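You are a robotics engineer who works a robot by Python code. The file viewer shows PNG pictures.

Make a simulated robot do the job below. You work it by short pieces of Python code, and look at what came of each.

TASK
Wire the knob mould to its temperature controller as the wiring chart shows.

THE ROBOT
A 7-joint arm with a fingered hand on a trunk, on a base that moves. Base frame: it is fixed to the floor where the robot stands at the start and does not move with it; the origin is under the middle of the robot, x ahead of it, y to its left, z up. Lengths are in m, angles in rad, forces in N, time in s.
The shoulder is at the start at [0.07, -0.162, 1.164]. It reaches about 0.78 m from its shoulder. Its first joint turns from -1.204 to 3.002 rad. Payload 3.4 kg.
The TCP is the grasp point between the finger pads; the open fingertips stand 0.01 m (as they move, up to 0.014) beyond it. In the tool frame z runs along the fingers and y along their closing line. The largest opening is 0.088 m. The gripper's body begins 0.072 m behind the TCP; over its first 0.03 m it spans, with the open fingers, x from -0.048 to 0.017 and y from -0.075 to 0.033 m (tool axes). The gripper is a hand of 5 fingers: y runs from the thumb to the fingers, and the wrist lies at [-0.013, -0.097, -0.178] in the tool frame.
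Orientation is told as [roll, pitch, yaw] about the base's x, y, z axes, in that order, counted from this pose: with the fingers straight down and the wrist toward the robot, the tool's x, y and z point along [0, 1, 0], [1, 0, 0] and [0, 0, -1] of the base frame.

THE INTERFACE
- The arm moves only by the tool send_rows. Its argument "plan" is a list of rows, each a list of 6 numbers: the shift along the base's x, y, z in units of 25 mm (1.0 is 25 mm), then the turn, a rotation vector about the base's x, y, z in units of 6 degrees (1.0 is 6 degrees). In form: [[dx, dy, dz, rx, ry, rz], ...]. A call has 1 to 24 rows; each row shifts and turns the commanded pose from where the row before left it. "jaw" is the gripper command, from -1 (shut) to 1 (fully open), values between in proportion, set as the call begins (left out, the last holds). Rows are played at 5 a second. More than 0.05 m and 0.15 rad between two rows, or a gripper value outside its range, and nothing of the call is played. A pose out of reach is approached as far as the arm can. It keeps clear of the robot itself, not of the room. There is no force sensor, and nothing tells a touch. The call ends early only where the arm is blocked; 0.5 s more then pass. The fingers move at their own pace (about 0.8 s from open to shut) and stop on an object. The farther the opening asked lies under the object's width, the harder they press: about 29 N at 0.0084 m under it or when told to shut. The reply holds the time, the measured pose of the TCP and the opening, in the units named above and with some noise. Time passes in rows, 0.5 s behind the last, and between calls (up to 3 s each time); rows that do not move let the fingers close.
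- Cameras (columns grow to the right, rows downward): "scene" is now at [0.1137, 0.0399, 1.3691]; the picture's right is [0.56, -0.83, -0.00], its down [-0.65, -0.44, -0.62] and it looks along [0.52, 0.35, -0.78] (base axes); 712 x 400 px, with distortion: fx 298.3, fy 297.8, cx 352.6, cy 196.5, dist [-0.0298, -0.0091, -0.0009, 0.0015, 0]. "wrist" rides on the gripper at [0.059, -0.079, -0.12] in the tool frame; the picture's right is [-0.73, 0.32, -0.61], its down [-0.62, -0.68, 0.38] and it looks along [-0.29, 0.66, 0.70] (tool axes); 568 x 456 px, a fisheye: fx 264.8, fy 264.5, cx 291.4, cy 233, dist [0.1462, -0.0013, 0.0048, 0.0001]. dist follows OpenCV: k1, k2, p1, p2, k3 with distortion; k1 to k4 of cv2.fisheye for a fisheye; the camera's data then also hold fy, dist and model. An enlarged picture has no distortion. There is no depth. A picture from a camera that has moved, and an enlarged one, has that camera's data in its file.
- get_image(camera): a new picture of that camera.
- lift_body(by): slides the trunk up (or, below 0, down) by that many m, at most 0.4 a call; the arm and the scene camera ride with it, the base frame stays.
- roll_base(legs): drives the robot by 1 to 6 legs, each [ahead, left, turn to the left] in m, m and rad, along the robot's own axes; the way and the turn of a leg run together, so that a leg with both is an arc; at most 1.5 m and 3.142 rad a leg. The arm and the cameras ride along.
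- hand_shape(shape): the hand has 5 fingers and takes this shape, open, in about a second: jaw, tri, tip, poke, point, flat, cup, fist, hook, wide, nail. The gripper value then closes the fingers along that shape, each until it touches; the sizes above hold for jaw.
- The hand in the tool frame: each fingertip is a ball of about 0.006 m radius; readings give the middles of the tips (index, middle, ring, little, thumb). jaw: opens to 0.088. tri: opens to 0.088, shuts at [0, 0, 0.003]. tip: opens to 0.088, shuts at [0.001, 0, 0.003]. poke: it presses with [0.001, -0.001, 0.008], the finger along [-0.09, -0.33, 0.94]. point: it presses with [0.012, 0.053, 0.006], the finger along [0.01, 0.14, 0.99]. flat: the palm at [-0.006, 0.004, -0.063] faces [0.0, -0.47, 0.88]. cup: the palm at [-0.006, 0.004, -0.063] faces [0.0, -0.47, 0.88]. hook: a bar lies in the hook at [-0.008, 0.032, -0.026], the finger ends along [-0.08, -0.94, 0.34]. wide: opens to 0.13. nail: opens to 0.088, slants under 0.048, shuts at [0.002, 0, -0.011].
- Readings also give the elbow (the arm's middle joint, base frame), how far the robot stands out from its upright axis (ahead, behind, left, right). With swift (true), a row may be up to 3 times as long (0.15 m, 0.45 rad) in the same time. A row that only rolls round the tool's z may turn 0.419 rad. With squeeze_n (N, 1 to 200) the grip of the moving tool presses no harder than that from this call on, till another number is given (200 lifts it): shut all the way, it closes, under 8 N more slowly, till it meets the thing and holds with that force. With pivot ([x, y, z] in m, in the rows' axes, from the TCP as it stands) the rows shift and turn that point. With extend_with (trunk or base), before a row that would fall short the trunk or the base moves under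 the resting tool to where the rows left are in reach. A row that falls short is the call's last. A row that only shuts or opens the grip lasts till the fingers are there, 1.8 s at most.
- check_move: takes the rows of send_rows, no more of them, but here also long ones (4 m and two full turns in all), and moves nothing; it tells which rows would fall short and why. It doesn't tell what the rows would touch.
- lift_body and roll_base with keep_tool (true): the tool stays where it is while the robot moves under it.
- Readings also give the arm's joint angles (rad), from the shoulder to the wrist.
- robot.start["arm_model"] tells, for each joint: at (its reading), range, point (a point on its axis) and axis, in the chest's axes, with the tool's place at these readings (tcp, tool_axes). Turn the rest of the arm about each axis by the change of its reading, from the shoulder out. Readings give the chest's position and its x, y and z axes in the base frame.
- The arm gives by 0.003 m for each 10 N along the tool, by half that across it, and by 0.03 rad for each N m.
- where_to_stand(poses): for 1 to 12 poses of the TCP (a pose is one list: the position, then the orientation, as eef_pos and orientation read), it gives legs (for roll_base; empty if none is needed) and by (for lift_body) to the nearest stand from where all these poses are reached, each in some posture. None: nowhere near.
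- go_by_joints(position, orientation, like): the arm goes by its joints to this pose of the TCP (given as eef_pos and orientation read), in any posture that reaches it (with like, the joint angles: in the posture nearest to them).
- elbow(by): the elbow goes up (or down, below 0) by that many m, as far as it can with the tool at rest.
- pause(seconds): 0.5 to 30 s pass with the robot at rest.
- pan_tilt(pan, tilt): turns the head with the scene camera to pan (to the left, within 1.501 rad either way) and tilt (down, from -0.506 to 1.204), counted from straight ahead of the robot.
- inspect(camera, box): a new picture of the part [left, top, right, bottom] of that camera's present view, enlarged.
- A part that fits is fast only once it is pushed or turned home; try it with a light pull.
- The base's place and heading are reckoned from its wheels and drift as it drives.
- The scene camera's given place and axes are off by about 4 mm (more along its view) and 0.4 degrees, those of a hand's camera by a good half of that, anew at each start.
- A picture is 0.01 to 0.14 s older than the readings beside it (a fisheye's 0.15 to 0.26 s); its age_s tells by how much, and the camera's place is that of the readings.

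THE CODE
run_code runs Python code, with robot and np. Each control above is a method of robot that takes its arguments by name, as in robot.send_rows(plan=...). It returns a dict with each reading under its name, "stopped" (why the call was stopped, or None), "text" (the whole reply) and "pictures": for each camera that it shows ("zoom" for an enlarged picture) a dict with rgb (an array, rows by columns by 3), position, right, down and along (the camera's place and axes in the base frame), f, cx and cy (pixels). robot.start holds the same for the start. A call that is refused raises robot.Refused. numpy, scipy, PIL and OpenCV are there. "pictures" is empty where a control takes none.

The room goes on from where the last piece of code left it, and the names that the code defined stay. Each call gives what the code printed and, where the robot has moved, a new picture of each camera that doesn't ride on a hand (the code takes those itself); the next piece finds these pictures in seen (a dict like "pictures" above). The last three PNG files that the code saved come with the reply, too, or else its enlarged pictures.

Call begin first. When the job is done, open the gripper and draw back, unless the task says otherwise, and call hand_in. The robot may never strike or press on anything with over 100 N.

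Request:
begin()

```text
The code runs in /workdir/runs/start0.
t: 0.0
eef_pos: [0.4551, -0.3072, 1.1034]
orientation: [0.0, 0.0, 0.0]
width: 0.0875
shape: jaw
fingertips: [[0.0047, 0.0493, 0.002], [-0.009, 0.0506, 0.0022], [-0.0232, 0.0495, 0.0], [-0.0357, 0.0487, -0.0155], [0.0004, -0.0491, 0.0013]]
joint angles: [1.791, 1.365, -1.377, 2.051, 1.389, -1.414, 0.691]
elbow: [0.1568, -0.4572, 1.1899]
trunk travel left (down, up): [-0.65, 0.29]
robot x, y, heading: [0.0002, -0.0001, -0.001]
stands out: [0.519, 0.261, 0.261, 0.527]
chest position: [0.001, -0.002, 1.1631]
chest axes: [[1.0, 0.0, -0.0003], [0.0, 1.0, 0.0022], [0.0003, -0.0022, 1.0]]
head pan, tilt: [0.597, 0.897]
at 0 s; pictures: scene
```

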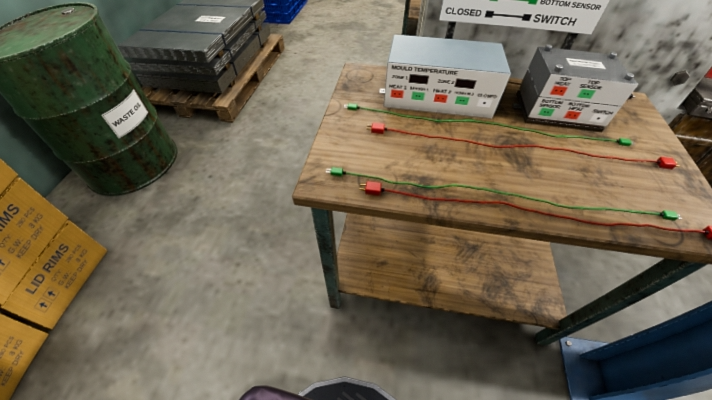

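```python
import json
print({k:v for k,v in robot.start.items() if k not in('pictures',)})
r=robot.pan_tilt(pan=0.0,tilt=0.55)
print(r['text'])
```

```text
{'stopped': None, 'text': 't: 0.0\neef_pos: [0.4551, -0.3072, 1.1034]\norientation: [0.0, 0.0, 0.0]\nwidth: 0.0875\nshape: jaw\nfingertips: [[0.0047, 0.0493, 0.002], [-0.009, 0.0506, 0.0022], [-0.0232, 0.0495, 0.0], [-0.0357, 0.0487, -0.0155], [0.0004, -0.0491, 0.0013]]\njoint angles: [1.791, 1.365, -1.377, 2.051, 1.389, -1.414, 0.691]\nelbow: [0.1568, -0.4572, 1.1899]\ntrunk travel left (down, up): [-0.65, 0.29]\nrobot x, y, heading: [0.0002, -0.0001, -0.001]\nstands out: [0.519, 0.261, 0.261, 0.527]\nchest position: [0.001, -0.002, 1.1631]\nchest axes: [[1.0, 0.0, -0.0003], [0.0, 1.0, 0.0022], [0.0003, -0.0022, 1.0]]\nhead pan, tilt: [0.597, 0.897]', 't': 0.0, 'eef_pos': [0.4551, -0.3072, 1.1034], 'orientation': [0.0, 0.0, 0.0], 'width': 0.0875, 'shape': 'jaw', 'fingertips': [[0.0047, 0.0493, 0.002], [-0.009, 0.0506, 0.0022], [-0.0232, 0.0495, 0.0], [-0.0357, 0.0487, -0.0155], [0.0004, -0.0491, 0.0013]], 'joint angles': [1.791, 1.365, -1.377, 2.051, 1.389, -1.414, 0.691], 'elbow': [0.1568, -0.4572, 1.1899], 'trunk travel left (down, up)': [-0.65, 0.29], 'robot x, y, heading': [0.0002, -0.0001, -0.001], 'stands out': [0.519, 0.261, 0.261, 0.527], 'chest position': [0.001, -0.002, 1.1631], 'chest axes': [[1.0, 0.0, -0.0003], [0.0, 1.0, 0.0022], [0.0003, -0.0022, 1.0]], 'head pan, tilt': [0.597, 0.897], 'arm_model': {'at': [1.79071, 1.36432, -1.37776, 2.05041, 1.38928, -1.41302, 0.69098], 'range': [[-1.15192, 2.96706], [-0.40143, 2.56563], [-2.56563, 2.56563], [0.03491, 2.51327], [-2.86234, 2.86234], [-1.41372, 1.41372], [-3.00197, 3.00197]], 'point': [[0.0696, -0.0925, 0.0002], [0.0696, -0.1591, 0.0004], [0.0882, -0.2498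, 0.0047], [0.157, -0.4557, 0.0262], [0.2325, -0.4251, 0.0602], [0.3571, -0.3131, 0.1188], [0.3903, -0.3132, 0.0749]], 'axis': [[0.0, -1.0, 0.0022], [0.2185, -0.0022, -0.9758], [0.2001, -0.9787, 0.047], [-0.3976, -0.0373, 0.9168], [0.7022, 0.6308, 0.3302], [0.5092, -0.769, 0.3865], [0.6019, -0.0028, -0.7986]], 'slides': [False, False, False, False, False, False, False], 'tcp': [0.454, -0.3011, -0.0591], 'tool_axes': [[-0.0003, 1.0, -0.0038], [1.0, 0.0003, 0.0001], [0.0001, -0.0038, -1.0]]}}
t: 1.4
eef_pos: [0.455, -0.3068, 1.1034]
orientation: [0.002, 0.0, 0.0]
width: 0.0875
shape: jaw
fingertips: [[0.0047, 0.0493, 0.002], [-0.009, 0.0506, 0.0022], [-0.0232, 0.0495, 0.0], [-0.0357, 0.0487, -0.0155], [0.0004, -0.0491, 0.0013]]
joint angles: [1.791, 1.363, -1.377, 2.051, 1.389, -1.414, 0.693]
elbow: [0.1584, -0.4567, 1.191]
trunk travel left (down, up): [-0.65, 0.29]
robot x, y, heading: [0.0002, -0.0001, -0.001]
stands out: [0.519, 0.261, 0.261, 0.527]
chest position: [0.001, -0.002, 1.1631]
chest axes: [[1.0, 0.0, -0.0003], [0.0, 1.0, 0.0022], [0.0003, -0.0022, 1.0]]
head pan, tilt: [0.0, 0.548]
at 1 s; pictures: scene
```

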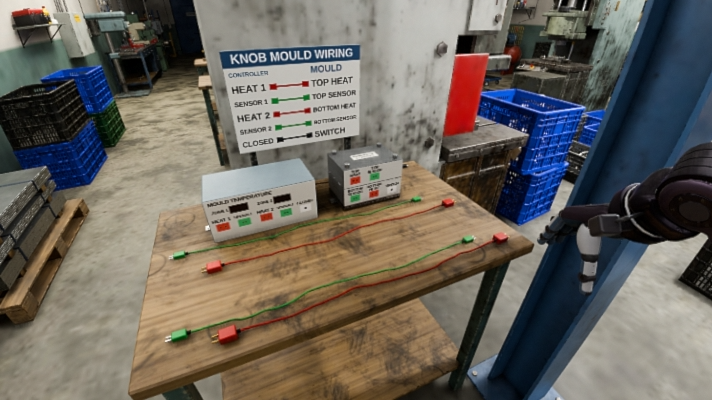

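```python
from PIL import Image
def save(p,n): Image.fromarray(p['rgb']).save(n)
print({k:(v if k!='rgb' else v.shape) for k,v in seen['scene'].items()})
for i,b in enumerate([[210,35,380,165],[195,150,330,250],[315,135,415,215]]):
    r=robot.inspect(camera='scene',box=b)
    p=r['pictures']['zoom']; save(p,f'z{i}.png'); print({k:(v if k!='rgb' else v.shape) for k,v in p.items()})
```

```text
{'position': array([ 0.1413, -0.0031,  1.3985]), 'right': array([ 6.0e-04, -1.0e+00, -2.2e-03]), 'down': array([-0.5218,  0.0016, -0.8531]), 'along': array([ 0.8531,  0.0016, -0.5218]), 'f': 298.3, 'cx': 352.6, 'cy': 196.5, 'fy': 297.8, 'dist': array([-0.0298, -0.0091, -0.0009,  0.0015,  0.    ]), 'model': 'radial', 'age_s': 0.035, 'rgb': (400, 712, 3)}
{'position': array([ 0.1413, -0.0031,  1.3985]), 'right': array([ 6.0e-04, -1.0e+00, -2.2e-03]), 'down': array([-0.5218,  0.0016, -0.8531]), 'along': array([ 0.8531,  0.0016, -0.5218]), 'f': 889.7, 'cx': 532.1, 'cy': 491.6, 'age_s': 0.035, 'rgb': (398, 712, 3)}
{'position': array([ 0.1413, -0.0031,  1.3985]), 'right': array([ 6.0e-04, -1.0e+00, -2.2e-03]), 'down': array([-0.5218,  0.0016, -0.8531]), 'along': array([ 0.8531,  0.0016, -0.5218]), 'f': 1169.3, 'cx': 713.3, 'cy': 184.5, 'age_s': 0.035, 'rgb': (398, 712, 3)}
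{'position': array([ 0.1413, -0.0031,  1.3985]), 'right': array([ 6.0e-04, -1.0e+00, -2.2e-03]), 'down': array([-0.5218,  0.0016, -0.8531]), 'along': array([ 0.8531,  0.0016, -0.5218]), 'f': 1478.8, 'cx': 294.5, 'cy': 305.7, 'age_s': 0.035, 'rgb': (398, 712, 3)}
at 1 s; pictures: z0.png, z1.png, z2.png
```

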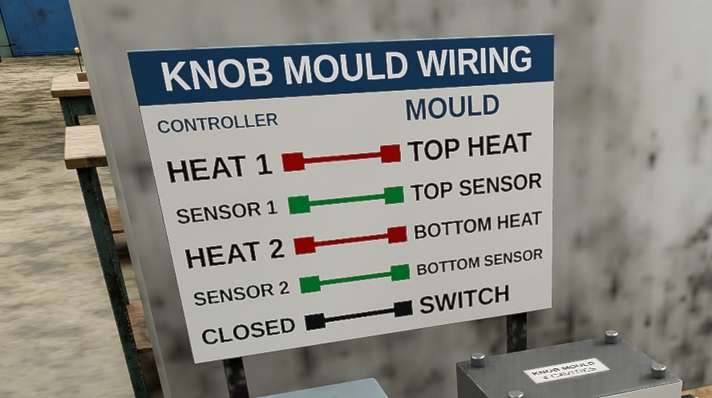

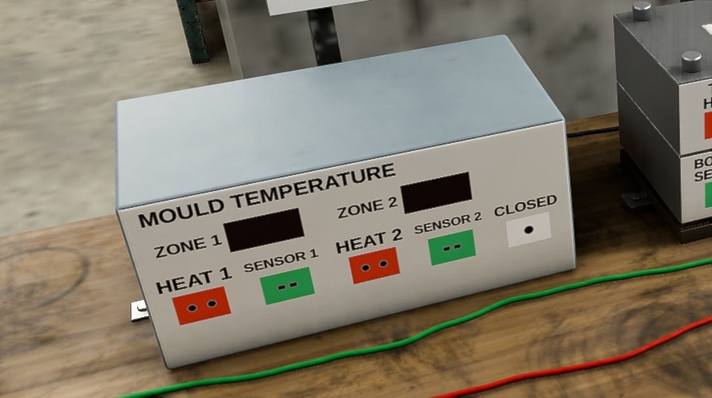

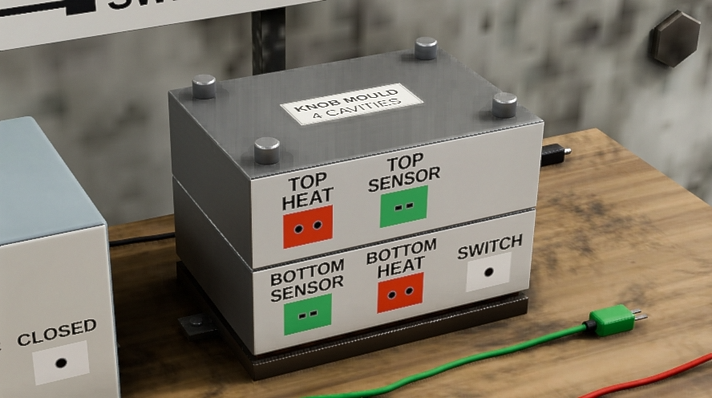

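```python
for i,b in enumerate([[150,300,260,360],[155,235,245,285],[400,185,520,255]]):
    r=robot.inspect(camera='scene',box=b)
    p=r['pictures']['zoom']; save(p,f'z{i}.png'); print({k:(v if k!='rgb' else v.shape) for k,v in p.items()})
```

```text
{'position': array([ 0.1413, -0.0031,  1.3985]), 'right': array([ 6.0e-04, -1.0e+00, -2.2e-03]), 'down': array([-0.5218,  0.0016, -0.8531]), 'along': array([ 0.8531,  0.0016, -0.5218]), 'f': 1822.6, 'cx': 1283.0, 'cy': -639.1, 'age_s': 0.035, 'rgb': (398, 712, 3)}
{'position': array([ 0.1413, -0.0031,  1.3985]), 'right': array([ 6.0e-04, -1.0e+00, -2.2e-03]), 'down': array([-0.5218,  0.0016, -0.8531]), 'along': array([ 0.8531,  0.0016, -0.5218]), 'f': 2260.5, 'cx': 1532.4, 'cy': -292.3, 'age_s': 0.035, 'rgb': (398, 712, 3)}
{'position': array([ 0.1413, -0.0031,  1.3985]), 'right': array([ 6.0e-04, -1.0e+00, -2.2e-03]), 'down': array([-0.5218,  0.0016, -0.8531]), 'along': array([ 0.8531,  0.0016, -0.5218]), 'f': 1675.5, 'cx': -251.7, 'cy': 64.7, 'age_s': 0.035, 'rgb': (398, 712, 3)}
at 1 s; pictures: z0.png, z1.png, z2.png
```

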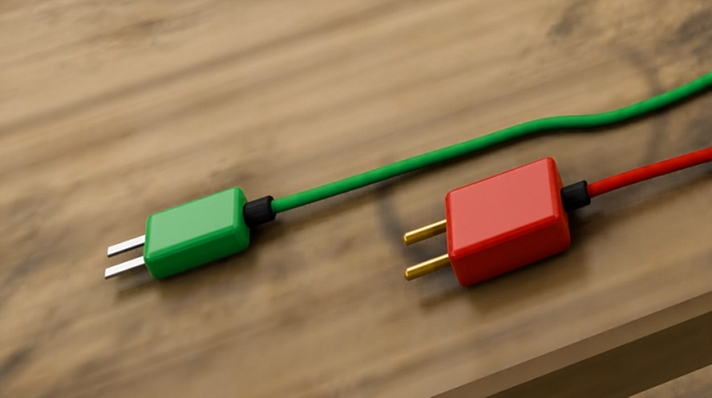

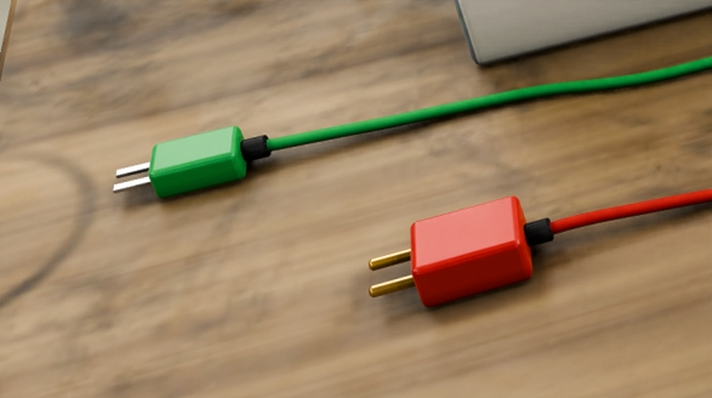

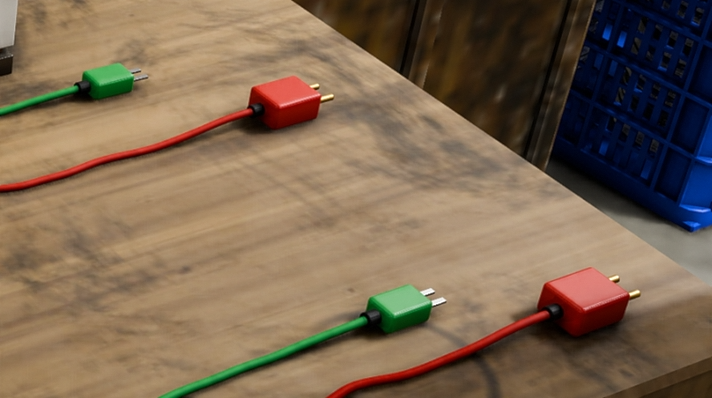

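```python
import cv2, pickle
from scipy.spatial.transform import Rotation as Rot
np.set_printoptions(precision=4,suppress=True,linewidth=160)
def ray(p,u,v):
    f=p['f']; fy=p.get('fy',f)
    K=np.array([[f,0,p['cx']],[0,fy,p['cy']],[0,0,1.]])
    if 'dist' in p and p.get('model')=='radial':
        x,y=cv2.undistortPointsIter(np.array([[[u,v]]],float),K,np.array(p['dist'],float),None,None,(3,50,1e-9)).ravel()
    elif 'dist' in p:
        x,y=cv2.fisheye.undistortPoints(np.array([[[u,v]]],float),K,np.array(p['dist'],float)[:4]).ravel()
    else:
        x,y=(u-p['cx'])/f,(v-p['cy'])/fy
    d=x*np.array(p['right'])+y*np.array(p['down'])+np.array(p['along'])
    return np.array(p['position'],float),d/np.linalg.norm(d)
def proj(p,X):
    X=np.atleast_2d(X)-np.array(p['position'])
    c=X@np.array([p['right'],p['down'],p['along']]).T
    f=p['f']; fy=p.get('fy',f)
    K=np.array([[f,0,p['cx']],[0,fy,p['cy']],[0,0,1.]])
    if 'dist' in p and p.get('model')=='radial':
        uv=cv2.projectPoints(c,np.zeros(3),np.zeros(3),K,np.array(p['dist'],float))[0].reshape(-1,2)
    elif 'dist' in p:
        uv=cv2.fisheye.projectPoints(c.reshape(-1,1,3),np.zeros(3),np.zeros(3),K,np.array(p['dist'],float)[:4])[0].reshape(-1,2)
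    else:
        uv=np.c_[c[:,0]/c[:,2]*f+p['cx'],c[:,1]/c[:,2]*fy+p['cy']]
    return uv
def tri(*obs):
    A=np.zeros((3,3));b=np.zeros(3);R=[]
    for p,u,v in obs:
        o,d=ray(p,u,v);M=np.eye(3)-np.outer(d,d);A+=M;b+=M@o;R.append((o,M))
    X=np.linalg.solve(A,b)
    return X,[round(float(np.linalg.norm(M@(X-o))),4) for o,M in R]
def onz(p,u,v,z):
    o,d=ray(p,u,v);return o+d*(z-o[2])/d[2]
def zoom(cam,box,name=None):
    p=robot.inspect(camera=cam,box=[int(round(x)) for x in box])['pictures']['zoom']
    if name: save(p,name)
    return p
def img(cam,name=None):
    p=robot.get_image(camera=cam)['pictures'][cam]
    if name: save(p,name)
    return p
A0=img('scene')
A1=zoom('scene',[195,150,330,250]);A2=zoom('scene',[315,135,415,215]);A3=zoom('scene',[150,300,260,360])
r=robot.lift_body(by=0.28);print(r['text'])
r=robot.pan_tilt(pan=0.0,tilt=0.8)
B0=img('scene')
w=img('wrist','w.png')
```

```text
t: 5.5
eef_pos: [0.4551, -0.3058, 1.3818]
orientation: [0.002, 0.0, 0.0]
width: 0.0875
shape: jaw
fingertips: [[0.0047, 0.0493, 0.002], [-0.009, 0.0506, 0.0022], [-0.0232, 0.0495, 0.0], [-0.0357, 0.0487, -0.0155], [0.0004, -0.0491, 0.0013]]
joint angles: [1.794, 1.365, -1.382, 2.051, 1.389, -1.41, 0.693]
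elbow: [0.1582, -0.4561, 1.4671]
trunk travel left (down, up): [-0.93, 0.01]
robot x, y, heading: [0.0002, -0.0001, -0.001]
stands out: [0.519, 0.261, 0.261, 0.528]
chest position: [0.001, -0.0029, 1.443]
chest axes: [[1.0, 0.0, -0.0004], [0.0, 1.0, 0.0023], [0.0004, -0.0023, 1.0]]
head pan, tilt: [0.0, 0.548]
at 7 s; pictures: scene, w.png
```

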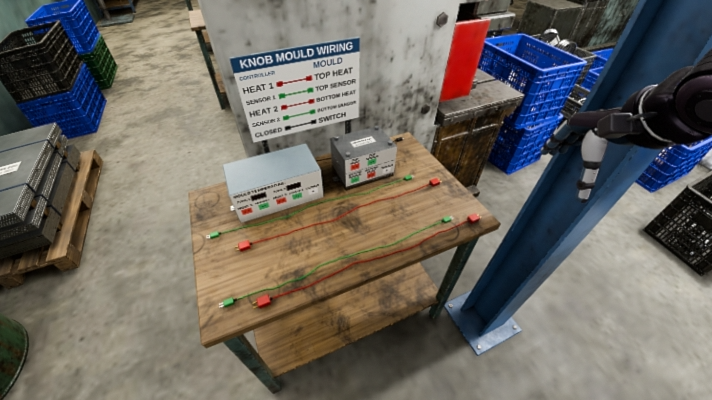

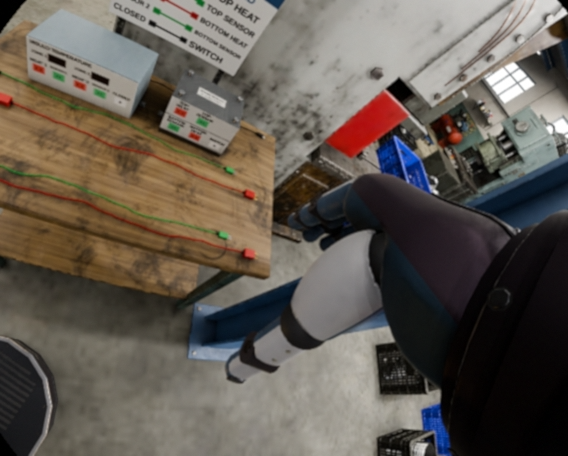

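```python
B1=zoom('scene',[215,135,335,230],'z0.png');B2=zoom('scene',[320,120,425,195],'z1.png');B3=zoom('scene',[195,280,295,350],'z2.png')
```

```text
at 7 s; pictures: z0.png, z1.png, z2.png
```

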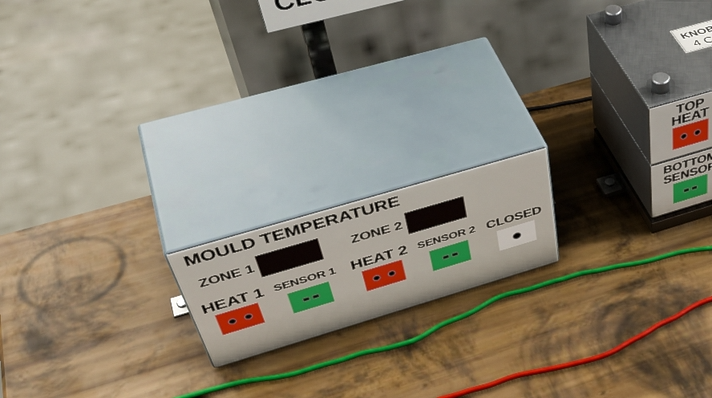

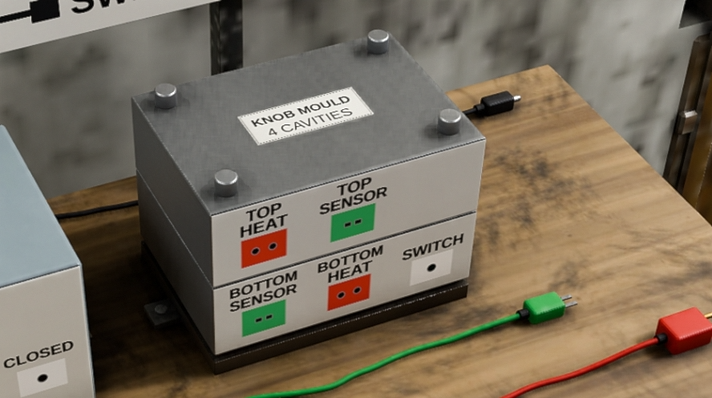

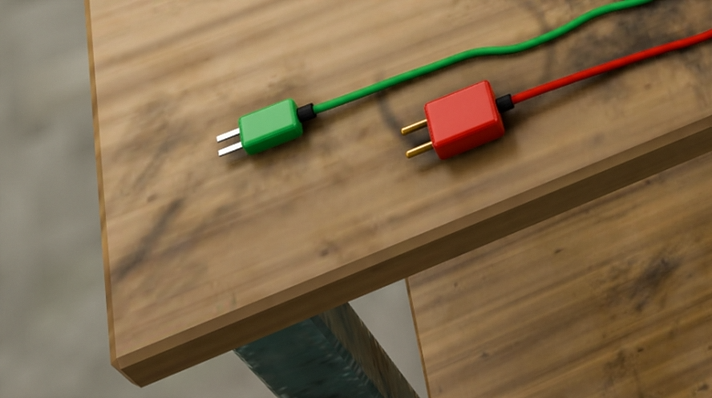

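```python
pts={
'c_ftl':((A1,118,209),(B1,165,253)),'c_ftr':((A1,564,121),(B1,546,147)),'c_btl':((A1,118,101),(B1,139,126)),'c_btr':((A1,504,35),(B1,485,37)),
'c_fbl':((A1,168,369),(B1,216,367)),'c_fbr':((A1,576,268),(B1,558,260)),
'H1':((A1,202,306),(B1,240,319)),'S1':((A1,287.5,286),(B1,311,297.5)),'H2':((A1,374.5,266),(B1,384,276)),'S2':((A1,451.5,248),(B1,450,255.5)),'CL':((A1,529,230),(B1,516.5,236)),
'm_ftl':((A2,250,179),(B2,212,214)),'m_ftr':((A2,543,121),(B2,485,139)),'m_btl':((A2,168,91),(B2,132,98)),
'TH':((A2,308,227),(B2,264,248)),'TS':((A2,404,206.5),(B2,353,223)),'BS':((A2,308,314.5),(B2,264,318)),'BH':((A2,400,293),(B2,349,292)),'SW':((A2,488,272),(B2,431,268)),
'm_fbl':((A2,254,380),(B2,216,373)),
'gpin':((A3,105,273),(B3,218,153)),'rpin':((A3,406,275),(B3,407,155))}
P={}
for k,o in pts.items():
    P[k],e=tri(*o);print(k,P[k],e)
zt=P['c_fbl'][2]
for n,uv in dict(fl=(203,347),fr=(499,225),br=(409,133),bl=(189,190)).items(): print(n,onz(B0,*uv,zt))
for n,uv in dict(g1L=(215,235),r1L=(244,246),g2L=(228,302),r2L=(263,300),g1R=(408,178),r1R=(434,182),g2R=(447,219),r2R=(474,218)).items(): print(n,onz(B0,*uv,zt+.01))
print('blackR',onz(B2,497,103,zt+.007))
for uv in [(447,305),(478,354),(521,331)]: print('pillar',onz(B0,*uv,0.01))
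```

```text
c_ftl [0.7914 0.3915 0.9825] [0.0002, 0.0002]
c_ftr [0.9166 0.1103 0.9805] [0.0002, 0.0002]
c_btl [0.9365 0.4538 0.9876] [0.0006, 0.0006]
c_btr [1.068  0.1781 0.9831] [0.0006, 0.0006]
c_fbl [0.7871 0.3885 0.8495] [0.0007, 0.0007]
c_fbr [0.9157 0.1099 0.8456] [0.0001, 0.0001]
H1 [0.8009 0.3593 0.8952] [0.0001, 0.0001]
S1 [0.8246 0.3062 0.8951] [0.0003, 0.0003]
H2 [0.8489 0.2492 0.8954] [0.0002, 0.0002]
S2 [0.8744 0.197  0.8939] [0.0004, 0.0004]
CL [0.8971 0.1414 0.8951] [0.0001, 0.0001]
m_ftl [0.9542 0.0247 0.9923] [0.0008, 0.0008]
m_ftr [ 1.0344 -0.1656  0.9943] [0.0004, 0.0004]
m_btl [1.0828 0.0844 0.9953] [0.0006, 0.0006]
TH [ 0.9671 -0.0106  0.9518] [0.0004, 0.0004]
TS [ 0.9928 -0.0731  0.9529] [0.0005, 0.0005]
BS [ 0.9659 -0.0108  0.8873] [0.0004, 0.0004]
BH [ 0.9953 -0.0731  0.886 ] [0.0006, 0.0006]
SW [ 1.0195 -0.1349  0.8882] [0.0006, 0.0006]
m_fbl [0.9538 0.0247 0.8438] [0.0008, 0.0008]
gpin [0.4814 0.3699 0.8539] [0.0, 0.0]
rpin [0.4787 0.2726 0.8573] [0.0002, 0.0002]
fl [0.3761 0.3829 0.8495]
fr [ 0.7761 -0.5086  0.8495]
br [ 1.3364 -0.2697  0.8495]
bl [0.9514 0.6378 0.8495]
g1L [0.7266 0.4582 0.8595]
r1L [0.683  0.349  0.8595]
g2L [0.4938 0.3473 0.8595]
r2L [0.5008 0.2497 0.8595]
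g1R [ 1.0074 -0.221   0.8595]
r1R [ 0.984  -0.3197  0.8595]
g2R [ 0.7957 -0.3294  0.8595]
r2R [ 0.7998 -0.4249  0.8595]
blackR [ 1.2741 -0.2156  0.8565]
pillar [ 0.864  -0.5379  0.01  ]
pillar [ 0.6    -0.6421  0.01  ]
pillar [ 0.7122 -0.909   0.01  ]
at 7 s; pictures: none, as the robot has not moved
```

```python
AM=robot.start['arm_model']
q0=np.array(AM['at']);QR=np.array(AM['range']);JP=np.array(AM['point']);JA=np.array(AM['axis']);JA/=np.linalg.norm(JA,axis=1)[:,None]
T0p=np.array(AM['tcp']);T0R=np.array(AM['tool_axes']).T
def rod(a,t):
    K=np.array([[0,-a[2],a[1]],[a[2],0,-a[0]],[-a[1],a[0],0]]);return np.eye(3)+np.sin(t)*K+(1-np.cos(t))*K@K
def fk(q,full=False):
    R=np.eye(3);t=np.zeros(3);ps=[];ax=[]
    for i in range(7):
        ps.append(R@JP[i]+t);ax.append(R@JA[i])
        Ri=rod(JA[i],q[i]-q0[i]);t=R@(JP[i]-Ri@JP[i])+t;R=R@Ri
    if full: return R@T0p+t,R@T0R,np.array(ps),np.array(ax)
    return R@T0p+t,R@T0R
R0=np.array([[0,1,0],[1,0,0],[0,0,-1.]]).T
def o2R(o): return Rot.from_euler('xyz',o).as_matrix()@R0
def R2o(R): return Rot.from_matrix(R@R0.T).as_euler('xyz')
for s in ['tri','tip','nail']:
    r=robot.hand_shape(shape=s);print(s,r['fingertips'],r['width'])
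    for j in [-0.3,-0.6]:
        r=robot.send_rows(plan=[[0]*6],jaw=j);print(j,r['fingertips'],r['width'])
    img('wrist',f'w_{s}.png')
print(r['text'])
```

```text
tri [[0.0072, 0.049, 0.0014], [-0.0066, 0.0502, 0.0036], [-0.0207, -0.0076, -0.042], [-0.031, -0.0081, -0.0468], [0.0004, -0.0491, 0.0013]] 0.0862
-0.3 [[0.0072, 0.0214, 0.0029], [-0.006, 0.0208, 0.0028], [-0.0209, -0.0055, -0.0462], [-0.0308, -0.0063, -0.052], [0.0002, -0.0225, 0.0026]] 0.0315
-0.6 [[0.0068, 0.0141, 0.0038], [-0.0072, 0.0144, 0.003], [-0.0209, -0.0055, -0.0462], [-0.0308, -0.0063, -0.052], [-0.0004, -0.0153, 0.0022]] 0.0173
tip [[-0.0006, 0.0478, 0.0014], [-0.0072, -0.0034, -0.0377], [-0.0209, -0.0055, -0.0462], [-0.0308, -0.0063, -0.052], [0.0003, -0.0489, 0.0023]] 0.0814
-0.3 [[0.0003, 0.0211, 0.0036], [-0.007, -0.0032, -0.0405], [-0.0209, -0.0055, -0.0462], [-0.0301, -0.0075, -0.0521], [0.0004, -0.0207, 0.0022]] 0.031
-0.6 [[0.0008, 0.0085, 0.0021], [-0.0065, -0.0036, -0.0408], [-0.0209, -0.0053, -0.046], [-0.0298, -0.0065, -0.0529], [0.0009, -0.0076, 0.0011]] 0.0164
nail [[0.0002, 0.0492, 0.0017], [-0.0076, -0.0027, -0.0383], [-0.0209, -0.0053, -0.046], [-0.03, -0.007, -0.0526], [-0.0001, -0.0485, 0.002]] 0.0828
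-0.3 [[0.0007, 0.0212, -0.0113], [-0.0076, -0.0027, -0.0383], [-0.0206, -0.0063, -0.046], [-0.03, -0.007, -0.0526], [0.0012, -0.0219, -0.0118]] 0.0313
-0.6 [[0.0023, 0.0146, -0.0102], [-0.0071, -0.0025, -0.0397], [-0.0211, -0.0064, -0.0472], [-0.03, -0.007, -0.0526], [0.0017, -0.0153, -0.0119]] 0.0178
t: 19.4
eef_pos: [0.455, -0.3055, 1.3831]
orientation: [0.002, 0.0, 0.0]
width: 0.0178
shape: nail
fingertips: [[0.0023, 0.0146, -0.0102], [-0.0071, -0.0025, -0.0397], [-0.0211, -0.0064, -0.0472], [-0.03, -0.007, -0.0526], [0.0017, -0.0153, -0.0119]]
joint angles: [1.796, 1.361, -1.381, 2.054, 1.391, -1.415, 0.698]
elbow: [0.1563, -0.4575, 1.4701]
joints allow a turn about the tool's z of: [0.0, -1.396]
trunk travel left (down, up): [-0.93, 0.01]
robot x, y, heading: [0.0002, -0.0001, -0.001]
stands out: [0.504, 0.261, 0.261, 0.527]
chest position: [0.0009, -0.0029, 1.4429]
chest axes: [[1.0, 0.0, -0.0003], [0.0, 1.0, 0.0023], [0.0003, -0.0023, 1.0]]
head pan, tilt: [0.0, 0.799]
at 19 s; pictures: scene, w_tri.png, w_tip.png, w_nail.png
```

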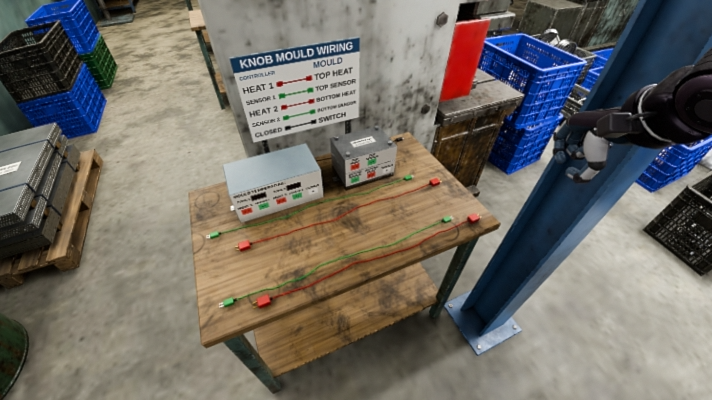

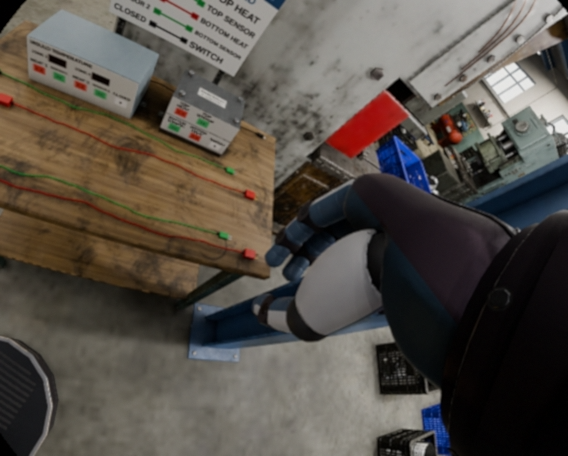

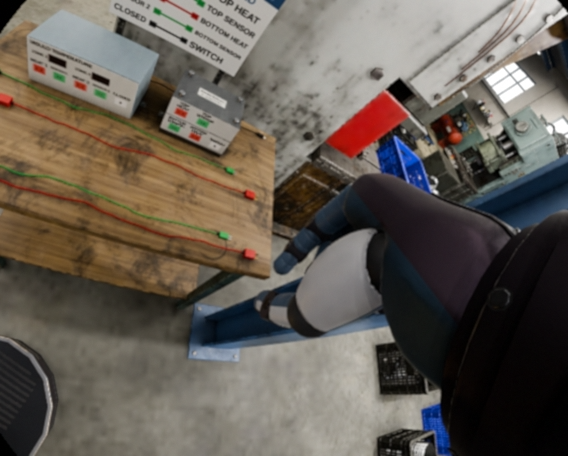

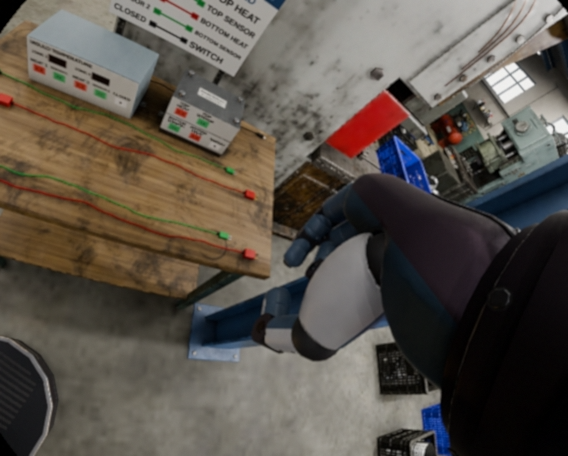

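```python
from scipy.optimize import least_squares
def Rz(a): return rod(np.array([0,0,1.]),a)
D=np.pi/180
def toolR(yaw,tilt):
    # plug axis at yaw (about z), tool tilted so that fingers point forward-down by tilt
    a=np.array([np.cos(yaw),np.sin(yaw),0]);ez=np.array([0,0,1.])
    x=np.cos(tilt)*a+np.sin(tilt)*ez; z=np.sin(tilt)*a-np.cos(tilt)*ez
    return np.array([x,np.cross(z,x),z]).T
QM=QR.mean(1);QH=(QR[:,1]-QR[:,0])/2
def ik(p,R,qi,wm=0.003,it=60):
    q=qi.copy()
    for k in range(it):
        pp,RR,ps,ax=fk(q,True)
        e=np.r_[p-pp,0.3*Rot.from_matrix(R@RR.T).as_rotvec()]
        J=np.r_[np.cross(ax,pp-ps).T,0.3*ax.T]
        Ji=J.T@np.linalg.inv(J@J.T+1e-4*np.eye(6))
        m=(q-QM)/QH; g=-(m**5)*0.25
        dq=Ji@e+(np.eye(7)-Ji@J)@g*(1 if k<it-8 else 0)
        dq*=min(1,0.3/(np.abs(dq).max()+1e-9))
        q=np.clip(q+dq,QR[:,0],QR[:,1])
    pp,RR=fk(q);err=np.linalg.norm(np.r_[p-pp,0.3*Rot.from_matrix(R@RR.T).as_rotvec()])
    return q,err,np.minimum(q-QR[:,0],QR[:,1]-q).min()
rng=np.random.default_rng(0)
def best(pt,Rt,base,n=4):
    u,v,h,zc=base
    p=Rz(-h)@(np.array(pt)-[u,v,zc]);R=Rz(-h)@Rt
    out=[]
    for i in range(n):
        qi=q0 if i==0 else QM+QH*rng.uniform(-.7,.7,7)
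        q,e,m=ik(p,R,qi,it=40)
        if e<2e-3:
            el=Rz(h)@fk(q,True)[2][3]+[u,v,zc]
            out.append((m,q,el))
    return sorted(out,key=lambda o:-o[0])
t=20*D
poses={'g1L':([.85,.121,.86],toolR(90*D,t)),'r2L':([.56,.023,.86],toolR(90*D,t)),'H1':([.86,0,.895],toolR(0,t)),'CL':([.86,-.238,.895],toolR(0,t))}
import time;t0=time.time()
for base in [(.2,.15,0,1.2),(.2,.25,0,1.2),(.2,.15,0,1.3),(.2,.3,-20*D,1.25),(.2,.15,20*D,1.25),(.2,.0,0,1.2)]:
    print(base)
    for k,(p,R) in poses.items():
        o=best(p,R,base)
        print('  ',k,[(round(m,2),q.round(2).tolist(),el.round(2).tolist()) for m,q,el in o[:1]])
print(time.time()-t0)
```

```text
(0.2, 0.15, 0, 1.2)
   g1L [(np.float64(0.7), [1.13, 0.38, -1.38, 1.08, 0.92, -0.71, 0.97], [0.54, -0.1, 1.08])]
   r2L [(np.float64(0.12), [0.69, 1.18, -1.41, 2.39, 0.21, -0.95, 1.65], [0.37, -0.28, 1.09])]
   H1 []
   CL [(np.float64(0.38), [1.08, -0.01, 0.87, 0.73, 1.93, 1.03, -1.85], [0.55, -0.03, 1.07])]
(0.2, 0.25, 0, 1.2)
   g1L [(np.float64(0.77), [1.12, 0.57, -1.36, 1.1, 1.15, -0.65, 0.69], [0.52, -0.05, 1.09])]
   r2L [(np.float64(0.25), [-0.4, 0.95, 0.04, 2.26, 0.79, -0.92, 0.66], [0.23, -0.16, 1.02])]
   H1 [(np.float64(0.08), [1.02, -0.32, 0.8, 0.91, 1.79, 1.14, -1.71], [0.53, 0.17, 1.06])]
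   CL []
(0.2, 0.15, 0, 1.3)
   g1L [(np.float64(0.58), [1.02, 0.18, -1.47, 0.62, 1.15, -0.41, 0.68], [0.53, -0.04, 1.14])]
   r2L [(np.float64(0.44), [-0.26, 0.56, -0.31, 2.08, 0.36, -0.9, 0.65], [0.23, -0.17, 1.04])]
   H1 []
   CL []
(0.2, 0.3, -0.3490658503988659, 1.25)
   g1L []
   r2L [(np.float64(0.63), [0.84, 1.05, -1.47, 1.89, 0.82, -0.48, 0.85], [0.25, -0.16, 1.13])]
   H1 []
   CL []
(0.2, 0.15, 0.3490658503988659, 1.25)
   g1L [(np.float64(0.85), [0.98, 0.84, -1.42, 1.29, 0.76, -0.57, 1.29], [0.57, -0.11, 1.13])]
   r2L [(np.float64(0.18), [-0.69, 0.48, 0.24, 2.34, 0.45, -0.94, 0.66], [0.23, -0.17, 1.02])]
   H1 [(np.float64(0.2), [0.82, -0.21, 0.82, 1.15, -1.26, -1.22, 1.51], [0.53, 0.15, 1.06])]
   CL [(np.float64(0.6), [1.08, 0.19, 1.54, 0.96, -1.4, -0.73, 1.0], [0.6, 0.03, 1.11])]
(0.2, 0.0, 0, 1.2)
   g1L [(np.float64(0.33), [1.16, -0.07, -1.4, 0.7, 0.81, -0.72, 1.07], [0.55, -0.11, 1.08])]
   r2L []
   H1 []
   CL [(np.float64(0.14), [0.95, -0.26, 0.55, 0.91, -1.17, -1.27, 1.49], [0.53, -0.09, 1.04])]
1.6169915199279785
at 19 s; pictures: none, as the robot has not moved
```

```python
t=30*D
def scan(poses,bases,n=5,top=10):
    res=[]
    for b in bases:
        ms=[]
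        for k,(p,R) in poses.items():
            o=best(p,R,b,n)
            ms.append(round(float(o[0][0]),2) if o else -1)
            if not o: break
        res.append((min(ms),np.round([b[0],b[1],b[2]/D,b[3]],2).tolist(),ms))
    res.sort(key=lambda r:-r[0])
    for r in res[:top]: print(r)
poses={'H1':([.86,0,.895],toolR(0,t)),'CL':([.86,-.238,.895],toolR(0,t)),'g1L':([.85,.121,.86],toolR(90*D,t)),'r2L':([.56,.023,.86],toolR(90*D,t))}
t0=time.time()
scan(poses,[(.21,v,h*D,z) for v in (0,.1,.2,.3) for h in (0,20,40,60,80) for z in (1.05,1.15,1.25,1.35)],top=15)
print(time.time()-t0)
```

```text
(0.39, [0.21, 0.2, 40.0, 1.35], [0.46, 0.49, 0.97, 0.39])
(0.29, [0.21, 0.1, 40.0, 1.35], [0.37, 0.61, 1.06, 0.29])
(0.28, [0.21, 0.3, 20.0, 1.15], [0.28, 0.57, 0.97, 0.34])
(0.24, [0.21, 0.3, 20.0, 1.25], [0.39, 0.24, 1.03, 0.38])
(0.23, [0.21, 0.0, 40.0, 1.35], [0.23, 0.54, 0.98, 0.49])
(0.22, [0.21, 0.2, 20.0, 1.35], [0.22, 0.32, 0.77, 0.7])
(0.22, [0.21, 0.2, 40.0, 1.25], [0.22, 0.58, 1.04, 0.29])
(0.21, [0.21, 0.1, 20.0, 1.35], [0.21, 0.58, 0.78, 0.57])
(0.21, [0.21, 0.3, 20.0, 1.05], [0.26, 0.36, 0.73, 0.21])
(0.2, [0.21, 0.0, 60.0, 1.35], [0.43, 0.47, 0.94, 0.2])
(0.18, [0.21, 0.1, 40.0, 1.25], [0.2, 0.42, 1.01, 0.18])
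(0.17, [0.21, 0.0, 20.0, 1.35], [0.17, 0.43, 0.52, 0.57])
(0.16, [0.21, 0.0, 80.0, 1.35], [0.5, 0.6, 0.58, 0.16])
(0.16, [0.21, 0.2, 0.0, 1.25], [0.16, 0.53, 0.87, 0.37])
(0.16, [0.21, 0.3, 0.0, 1.15], [0.16, 0.44, 0.76, 0.34])
33.18799161911011
at 19 s; pictures: none, as the robot has not moved
```

```python
r=robot.hand_shape(shape='tip')
TH=24.2*D
tgt=Rz(TH)@np.array([.205,.15,0]);h=TH+40*D
loc=Rz(-h)@tgt
r=robot.roll_base(legs=[[0,0,h],[loc[0],loc[1],0]]);print(r['text'])
r=robot.pan_tilt(pan=-55*D,tilt=0.85)
img('wrist','w.png')
```

```text
t: 25.6
eef_pos: [0.5945, 0.4968, 1.3841]
orientation: [0.002, 0.001, 1.127]
width: 0.0835
shape: tip
fingertips: [[0.0006, 0.0481, 0.0012], [-0.0071, -0.0025, -0.0397], [-0.0207, -0.0062, -0.0464], [-0.0313, -0.0066, -0.0511], [0.0, -0.0497, 0.0012]]
joint angles: [1.796, 1.361, -1.381, 2.054, 1.391, -1.415, 0.698]
elbow: [0.6047, 0.1646, 1.4686]
trunk travel left (down, up): [-0.93, 0.01]
robot x, y, heading: [0.1241, 0.2169, 1.131]
stands out: [0.512, 0.261, 0.261, 0.527]
chest position: [0.1276, 0.2163, 1.4426]
chest axes: [[0.4297, 0.903, -0.0012], [-0.9029, 0.4297, 0.0024], [0.0027, 0.0001, 1.0]]
head pan, tilt: [0.0, 0.799]
at 27 s; pictures: scene, w.png
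```

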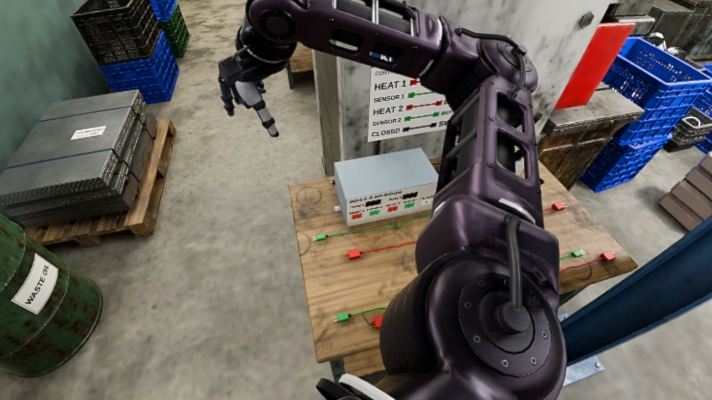

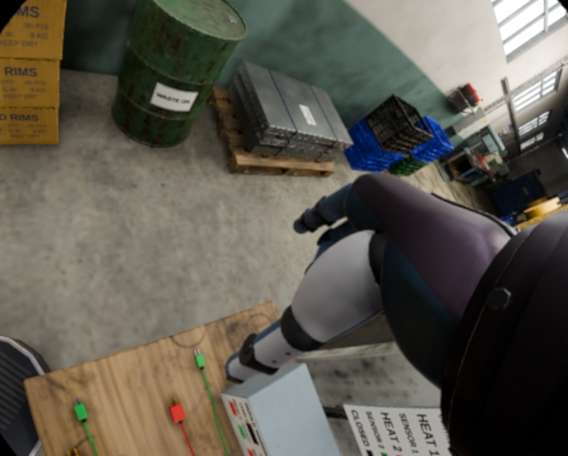

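```python
C1=zoom('scene',[300,150,400,230],'z0.png');C2=zoom('scene',[190,30,320,150],'z1.png');C3=zoom('scene',[320,300,380,335],'z2.png')
```

```text
at 27 s; pictures: z0.png, z1.png, z2.png
```

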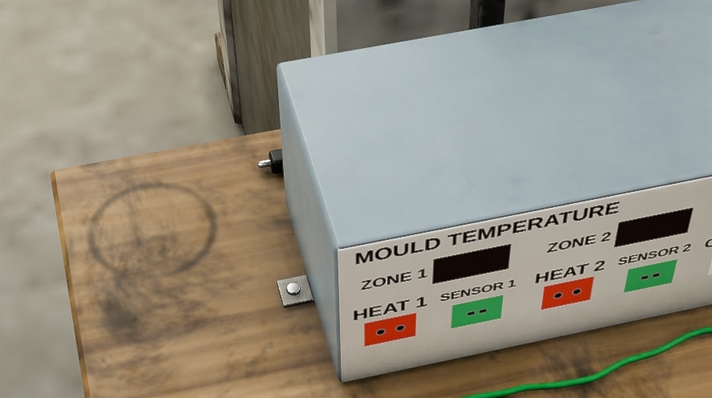

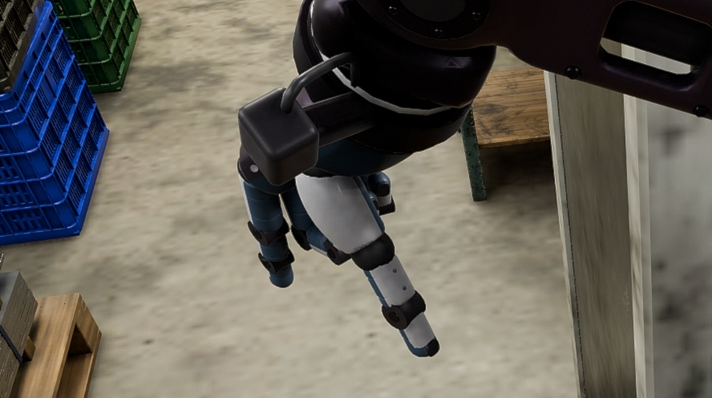

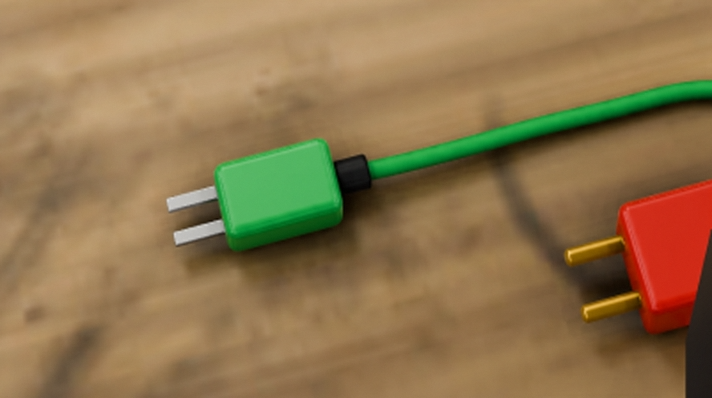

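```python
poses['S2']=([.86,-.178,.895],toolR(0,t));poses['mid']=([.75,-.05,.95],toolR(45*D,t))
for zc in (1.25,1.35):
  base=(.205,.15,40*D,zc);print(zc)
  for k,(p,R) in poses.items():
    o=best(p,R,base,20);seenq=[]
    for m,q,el in o:
        if any(np.abs(q-s).max()<.5 for s in seenq): continue
        seenq.append(q);print('  ',k,round(m,2),q.round(2),el.round(2))
```

```text
1.25
   H1 0.31 [ 0.64 -0.05  1.09  1.54 -1.04 -1.1   1.38] [0.52 0.19 1.01]
   H1 0.29 [ 1.18 -0.12  1.81  1.54 -1.41 -0.51  1.08] [0.57 0.26 1.12]
   H1 0.22 [ 1.55  0.09  2.34  1.54 -0.17  0.03 -0.61] [0.63 0.23 1.22]
   H1 0.18 [ 1.56  0.1   2.35  1.54  2.68 -0.04  2.81] [0.63 0.23 1.23]
   H1 0.02 [ 1.33  1.23 -2.02  1.54 -2.36  1.39 -0.02] [ 0.64 -0.06  1.21]
   H1 0.0 [ 1.68  1.1  -2.57  1.54 -2.2   1.23  0.13] [ 0.65 -0.03  1.24]
   CL 0.66 [ 0.8   0.45  1.7   1.24 -0.8  -0.76  0.69] [0.61 0.07 1.06]
   CL 0.44 [ 0.66  0.44  1.55  1.23  2.43  0.86 -2.3 ] [0.59 0.06 1.04]
   CL 0.35 [ 0.33  0.5   1.21  1.24 -0.47 -1.06  1.2 ] [0.54 0.   1.01]
   CL 0.24 [-0.34  0.94  0.53  1.24  0.21 -1.17  2.06] [ 0.5  -0.15  1.08]
   CL 0.21 [1.46 0.73 2.36 1.24 2.53 0.2  2.61] [0.67 0.04 1.21]
   CL 0.15 [ 0.55  1.57 -1.44  1.24  0.76 -0.8   2.85] [ 0.57 -0.15  1.23]
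   g1L 1.06 [ 0.46  1.32 -1.09  1.46  0.51 -0.24  1.79] [ 0.59 -0.11  1.16]
   g1L 0.98 [-0.02  1.12 -0.31  1.46  0.88 -0.44  1.09] [ 0.56 -0.12  1.11]
   g1L 0.62 [-0.04  1.06 -0.21  1.46 -2.24  0.49 -2.14] [ 0.55 -0.12  1.09]
   g1L 0.47 [ 0.02  0.56  0.41  1.46  0.77 -0.94  0.4 ] [ 0.5  -0.04  1.  ]
   g1L 0.21 [ 1.38  1.28 -2.3   1.46  2.65  0.23 -0.05] [ 0.63 -0.08  1.21]
   g1L 0.02 [ 1.54  1.23 -2.55  1.46 -0.68 -0.28 -2.9 ] [ 0.63 -0.07  1.22]
   r2L 0.27 [-0.84 -0.03  0.83  2.24  1.05 -0.9   0.07] [ 0.2  -0.08  1.03]
   r2L 0.27 [2.56 1.52 2.06 2.24 2.09 1.1  0.07] [ 0.56 -0.16  1.24]
   r2L 0.04 [-1.11  0.28  0.58  2.24 -2.26  0.51 -2.66] [ 0.23 -0.17  1.1 ]
   r2L 0.01 [-0.57 -0.22  1.09  2.24 -2.11  1.23  2.99] [0.22 0.01 0.98]
   S2 0.71 [ 1.02  0.3   1.82  1.39 -0.92 -0.63  0.57] [0.62 0.14 1.09]
   S2 0.52 [ 0.73  0.28  1.51  1.39  2.34  0.88 -2.26] [0.58 0.11 1.04]
   S2 0.28 [ 1.46  0.52  2.29  1.39 -0.58 -0.21 -0.42] [0.67 0.1  1.2 ]
   S2 0.17 [-0.44  1.19  0.17  1.39  0.41 -1.24  2.5 ] [ 0.53 -0.16  1.14]
   S2 0.14 [ 1.59  0.63  2.43  1.39  0.16 -0.17 -1.36] [0.67 0.08 1.23]
   S2 0.11 [ 0.47  1.53 -1.24  1.39  0.7  -1.01  2.9 ] [ 0.58 -0.15  1.22]
   S2 0.0 [ 1.71  0.75  2.57  1.39 -2.4   0.26  0.99] [0.67 0.04 1.26]
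   S2 0.0 [1.4  0.48 2.22 1.39 2.38 0.27 3.  ] [0.66 0.11 1.19]
   mid 0.34 [-0.61  2.13 -0.81  2.17 -0.21 -0.94 -2.5 ] [ 0.61 -0.07  1.36]
   mid 0.34 [ 1.61  2.02 -2.22  2.17  0.23 -0.95  2.44] [ 0.46 -0.22  1.23]
   mid 0.19 [-0.66  0.58  0.8   2.17  0.36 -1.23  1.49] [ 0.38 -0.16  1.04]
1.35
   H1 0.44 [ 1.12  0.04  2.13  1.19  1.02  0.22 -1.39] [0.59 0.22 1.2 ]
   H1 0.42 [ 0.52  0.02  1.08  1.19 -1.08 -0.92  1.72] [0.51 0.16 1.09]
   H1 0.38 [ 0.43  0.08  0.89  1.19  2.19  1.04 -1.34] [0.5  0.13 1.08]
   H1 0.36 [ 0.91 -0.04  1.74  1.19 -1.56 -0.48  1.54] [0.56 0.22 1.16]
   H1 0.24 [ 1.03  1.01 -1.96  1.19 -2.37  1.17  0.07] [ 0.64 -0.02  1.25]
   H1 0.17 [ 1.25  0.15  2.39  1.19 -0.29  0.14 -0.32] [0.62 0.2  1.24]
   H1 0.1 [ 1.26  0.15  2.41  1.19  2.75 -0.14  2.9 ] [0.62 0.2  1.24]
   H1 0.02 [ 0.4   0.95 -0.83  1.19  0.31 -1.39  2.84] [ 0.59 -0.05  1.18]
   CL 0.76 [ 0.53  0.51  1.62  0.8  -0.87 -0.55  1.17] [0.57 0.02 1.13]
   CL 0.64 [ 0.57  0.51  1.7   0.8   2.22  0.51 -2.03] [0.58 0.02 1.13]
   CL 0.55 [ 0.61  1.23 -1.77  0.8  -2.31  0.58 -0.18] [ 0.6  -0.1   1.24]
   CL 0.47 [-0.04  1.1  -0.41  0.8   0.43 -0.78  2.54] [ 0.55 -0.12  1.2 ]
   CL 0.34 [ 0.16  1.2  -0.94  0.8  -2.53  0.7  -0.41] [ 0.57 -0.12  1.22]
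   CL 0.24 [ 0.21  1.21 -1.02  0.8   0.64 -0.69  2.76] [ 0.57 -0.12  1.23]
   g1L 1.0 [ 0.34  1.01 -0.96  1.04  0.86 -0.06  1.24] [ 0.58 -0.07  1.18]
   g1L 1.0 [ 0.39  1.03 -1.05  1.04  0.36 -0.04  1.8 ] [ 0.58 -0.07  1.19]
   g1L 0.89 [ 0.61  1.06 -1.48  1.04  1.98  0.13  0.4 ] [ 0.6  -0.06  1.21]
   g1L 0.71 [ 0.32  1.   -0.91  1.04 -2.16  0.08 -2.06] [ 0.58 -0.07  1.18]
   g1L 0.62 [ 0.19  0.36  0.61  1.04  0.78 -0.79 -0.12] [0.5  0.03 1.08]
   g1L 0.48 [ 0.79  1.06 -1.81  1.04 -1.22 -0.22 -2.52] [ 0.62 -0.05  1.22]
   g1L 0.34 [ 0.63  0.12  1.52  1.04  0.19 -1.07 -0.76] [0.54 0.14 1.11]
   g1L 0.11 [1.07 0.29 2.37 1.04 2.75 1.02 1.77] [0.62 0.15 1.19]
   r2L 0.41 [-0.16  1.31 -1.44  1.86  2.06  1.    0.11] [ 0.54 -0.16  1.25]
   r2L 0.37 [-0.73 -0.03  0.72  1.86  1.15 -0.71 -0.26] [ 0.22 -0.06  1.11]
   r2L 0.32 [2.64 1.86 2.11 1.86 2.03 0.9  0.04] [ 0.52 -0.17  1.25]
   r2L 0.19 [-0.52 -0.21  0.99  1.86 -2.06  0.99  2.7 ] [0.23 0.01 1.08]
   r2L 0.18 [-0.97  0.4   0.3   1.86 -2.3   0.2  -2.69] [ 0.28 -0.16  1.17]
   r2L 0.16 [-0.99  0.46  0.26  1.86  0.58 -0.15  0.76] [ 0.29 -0.17  1.18]
   S2 0.73 [ 0.63  0.33  1.64  1.01 -0.95 -0.57  1.14] [0.57 0.08 1.12]
   S2 0.58 [ 0.31  0.39  1.11  1.01 -0.64 -0.84  1.54] [0.53 0.03 1.09]
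   S2 0.51 [ 0.45  0.34  1.35  1.01  2.35  0.73 -1.78] [0.54 0.06 1.1 ]
   S2 0.36 [ 0.5   1.25 -1.43  1.01 -2.5   0.83 -0.16] [ 0.59 -0.1   1.24]
   S2 0.17 [ 0.19  1.2  -0.9   1.01  0.52 -0.91  2.84] [ 0.57 -0.11  1.22]
   S2 0.09 [1.11 0.56 2.47 1.01 2.66 0.07 2.79] [0.64 0.07 1.22]
   S2 0.06 [ 1.12  0.58  2.5   1.01 -0.19 -0.06 -0.67] [0.64 0.07 1.22]
   S2 0.02 [ 1.14  0.6   2.55  1.01  0.33 -0.06 -1.25] [0.65 0.07 1.23]
   mid 0.47 [-0.55  0.42  0.64  1.91  0.19 -0.95  1.41] [ 0.36 -0.12  1.1 ]
   mid 0.36 [-0.22  0.1   0.96  1.91  0.22 -1.06  0.8 ] [ 0.36 -0.    1.05]
   mid 0.18 [ 1.26  0.29  2.39  1.91 -0.1  -1.23 -1.21] [0.64 0.17 1.24]
   mid 0.17 [ 0.71 -0.06  1.86  1.91  0.07 -1.24 -0.42] [0.52 0.19 1.11]
at 27 s; pictures: none, as the robot has not moved
```

```python
TO=np.zeros(3)   # table frame origin in base frame
def t2b(p): return Rz(TH)@np.array(p,float)+TO
def b2t(p): return Rz(-TH)@(np.array(p,float)-TO)
S={}
def upd(r):
    if 'eef_pos' in r: S.update({k:v for k,v in r.items() if k!='pictures'})
    return r
def cur(): return np.array(S['eef_pos']),o2R(S['orientation'])
def st():
    p,R=cur();Rt=Rz(-TH)@R
    print('tcp(t)',b2t(p),'yaw %.1f tilt %.1f roll %.1f'%(np.arctan2(-Rt[0,1]*-1,-Rt[1,1])/D,np.arcsin(np.clip(Rt[2,0],-1,1))/D,np.arcsin(Rt[2,1])/D),'w',S['width'],'q',S['joint angles'],'elbow',b2t(S['elbow']).round(2),'stopped',S['stopped'])
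def rows_to(p,R,p0=None,Rs=None,step=0.02,rstep=0.1):
    if p0 is None: p0,Rs=cur()
    dp=p-p0;rv=Rot.from_matrix(R@Rs.T).as_rotvec()
    n=int(max(1,np.ceil(np.linalg.norm(dp)/step),np.ceil(np.linalg.norm(rv)/rstep)))
    return [list(np.r_[dp/n/0.025,rv/n/(6*D)])]*n
def send(rows,**kw):
    for i in range(0,len(rows),24):
        r=upd(robot.send_rows(plan=[[float(x) for x in w] for w in rows[i:i+24]],**kw))
        if r['stopped']: print('STOPPED',r['stopped']);break
    return r
def gob(p,R,step=0.02,rstep=0.1,**kw): return send(rows_to(p,R,step=step,rstep=rstep),**kw)
def got(p,yaw,tilt,**kw): return gob(t2b(p),Rz(TH)@toolR(yaw*D,tilt*D),**kw)
def gj(p,yaw,tilt,like=None):
    kw={} if like is None else dict(like=[float(x) for x in like])
    return upd(robot.go_by_joints(position=t2b(p).tolist(),orientation=R2o(Rz(TH)@toolR(yaw*D,tilt*D)).tolist(),**kw))
upd(robot.lift_body(by=-0.11))
o=best([.78,.1,1.03],toolR(90*D,30*D),(.205,.15,40*D,1.333),20)
for m,q,el in o[:8]: print(round(m,2),q.round(2),el.round(2))
st()
rows=rows_to(t2b([.78,.1,1.03]),Rz(TH)@toolR(90*D,30*D))
print(len(rows));print(robot.check_move(plan=[[float(x) for x in w] for w in rows])['text'])
```

```text
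0.55 [-0.55  0.98  0.45  1.97  0.84 -0.82  1.05] [ 0.48 -0.17  1.18]
0.55 [-0.52  0.95  0.46  1.97  0.85 -0.85  1.02] [ 0.48 -0.17  1.17]
0.55 [ 0.49  1.69 -1.2   1.97  0.18 -0.37  2.28] [ 0.56 -0.16  1.35]
0.55 [ 0.5   1.69 -1.2   1.97  0.18 -0.37  2.28] [ 0.56 -0.16  1.35]
0.55 [ 0.55  1.68 -1.24  1.97  0.19 -0.37  2.26] [ 0.56 -0.16  1.35]
0.55 [ 1.03  1.68 -1.68  1.97  0.31 -0.39  2.11] [ 0.56 -0.17  1.33]
0.49 [-0.46  0.87  0.48  1.97  0.85 -0.93  0.93] [ 0.47 -0.15  1.15]
0.48 [-0.45  0.87  0.48  1.97  0.85 -0.93  0.93] [ 0.47 -0.15  1.15]
tcp(t) [0.7456 0.2089 1.2751] yaw 130.4 tilt 0.1 roll 0.1 w 0.0835 q [1.834, 1.358, -1.412, 2.047, 1.4, -1.417, 0.696] elbow [ 0.62 -0.1   1.36] stopped None
14
every row is in reach
fingertips at the last pose, as now bent (base frame): [[0.714, 0.432, 1.027], [0.678, 0.386, 1.06], [0.681, 0.371, 1.058], [0.685, 0.36, 1.057], [0.624, 0.391, 1.028]]
at 29 s; pictures: scene
```

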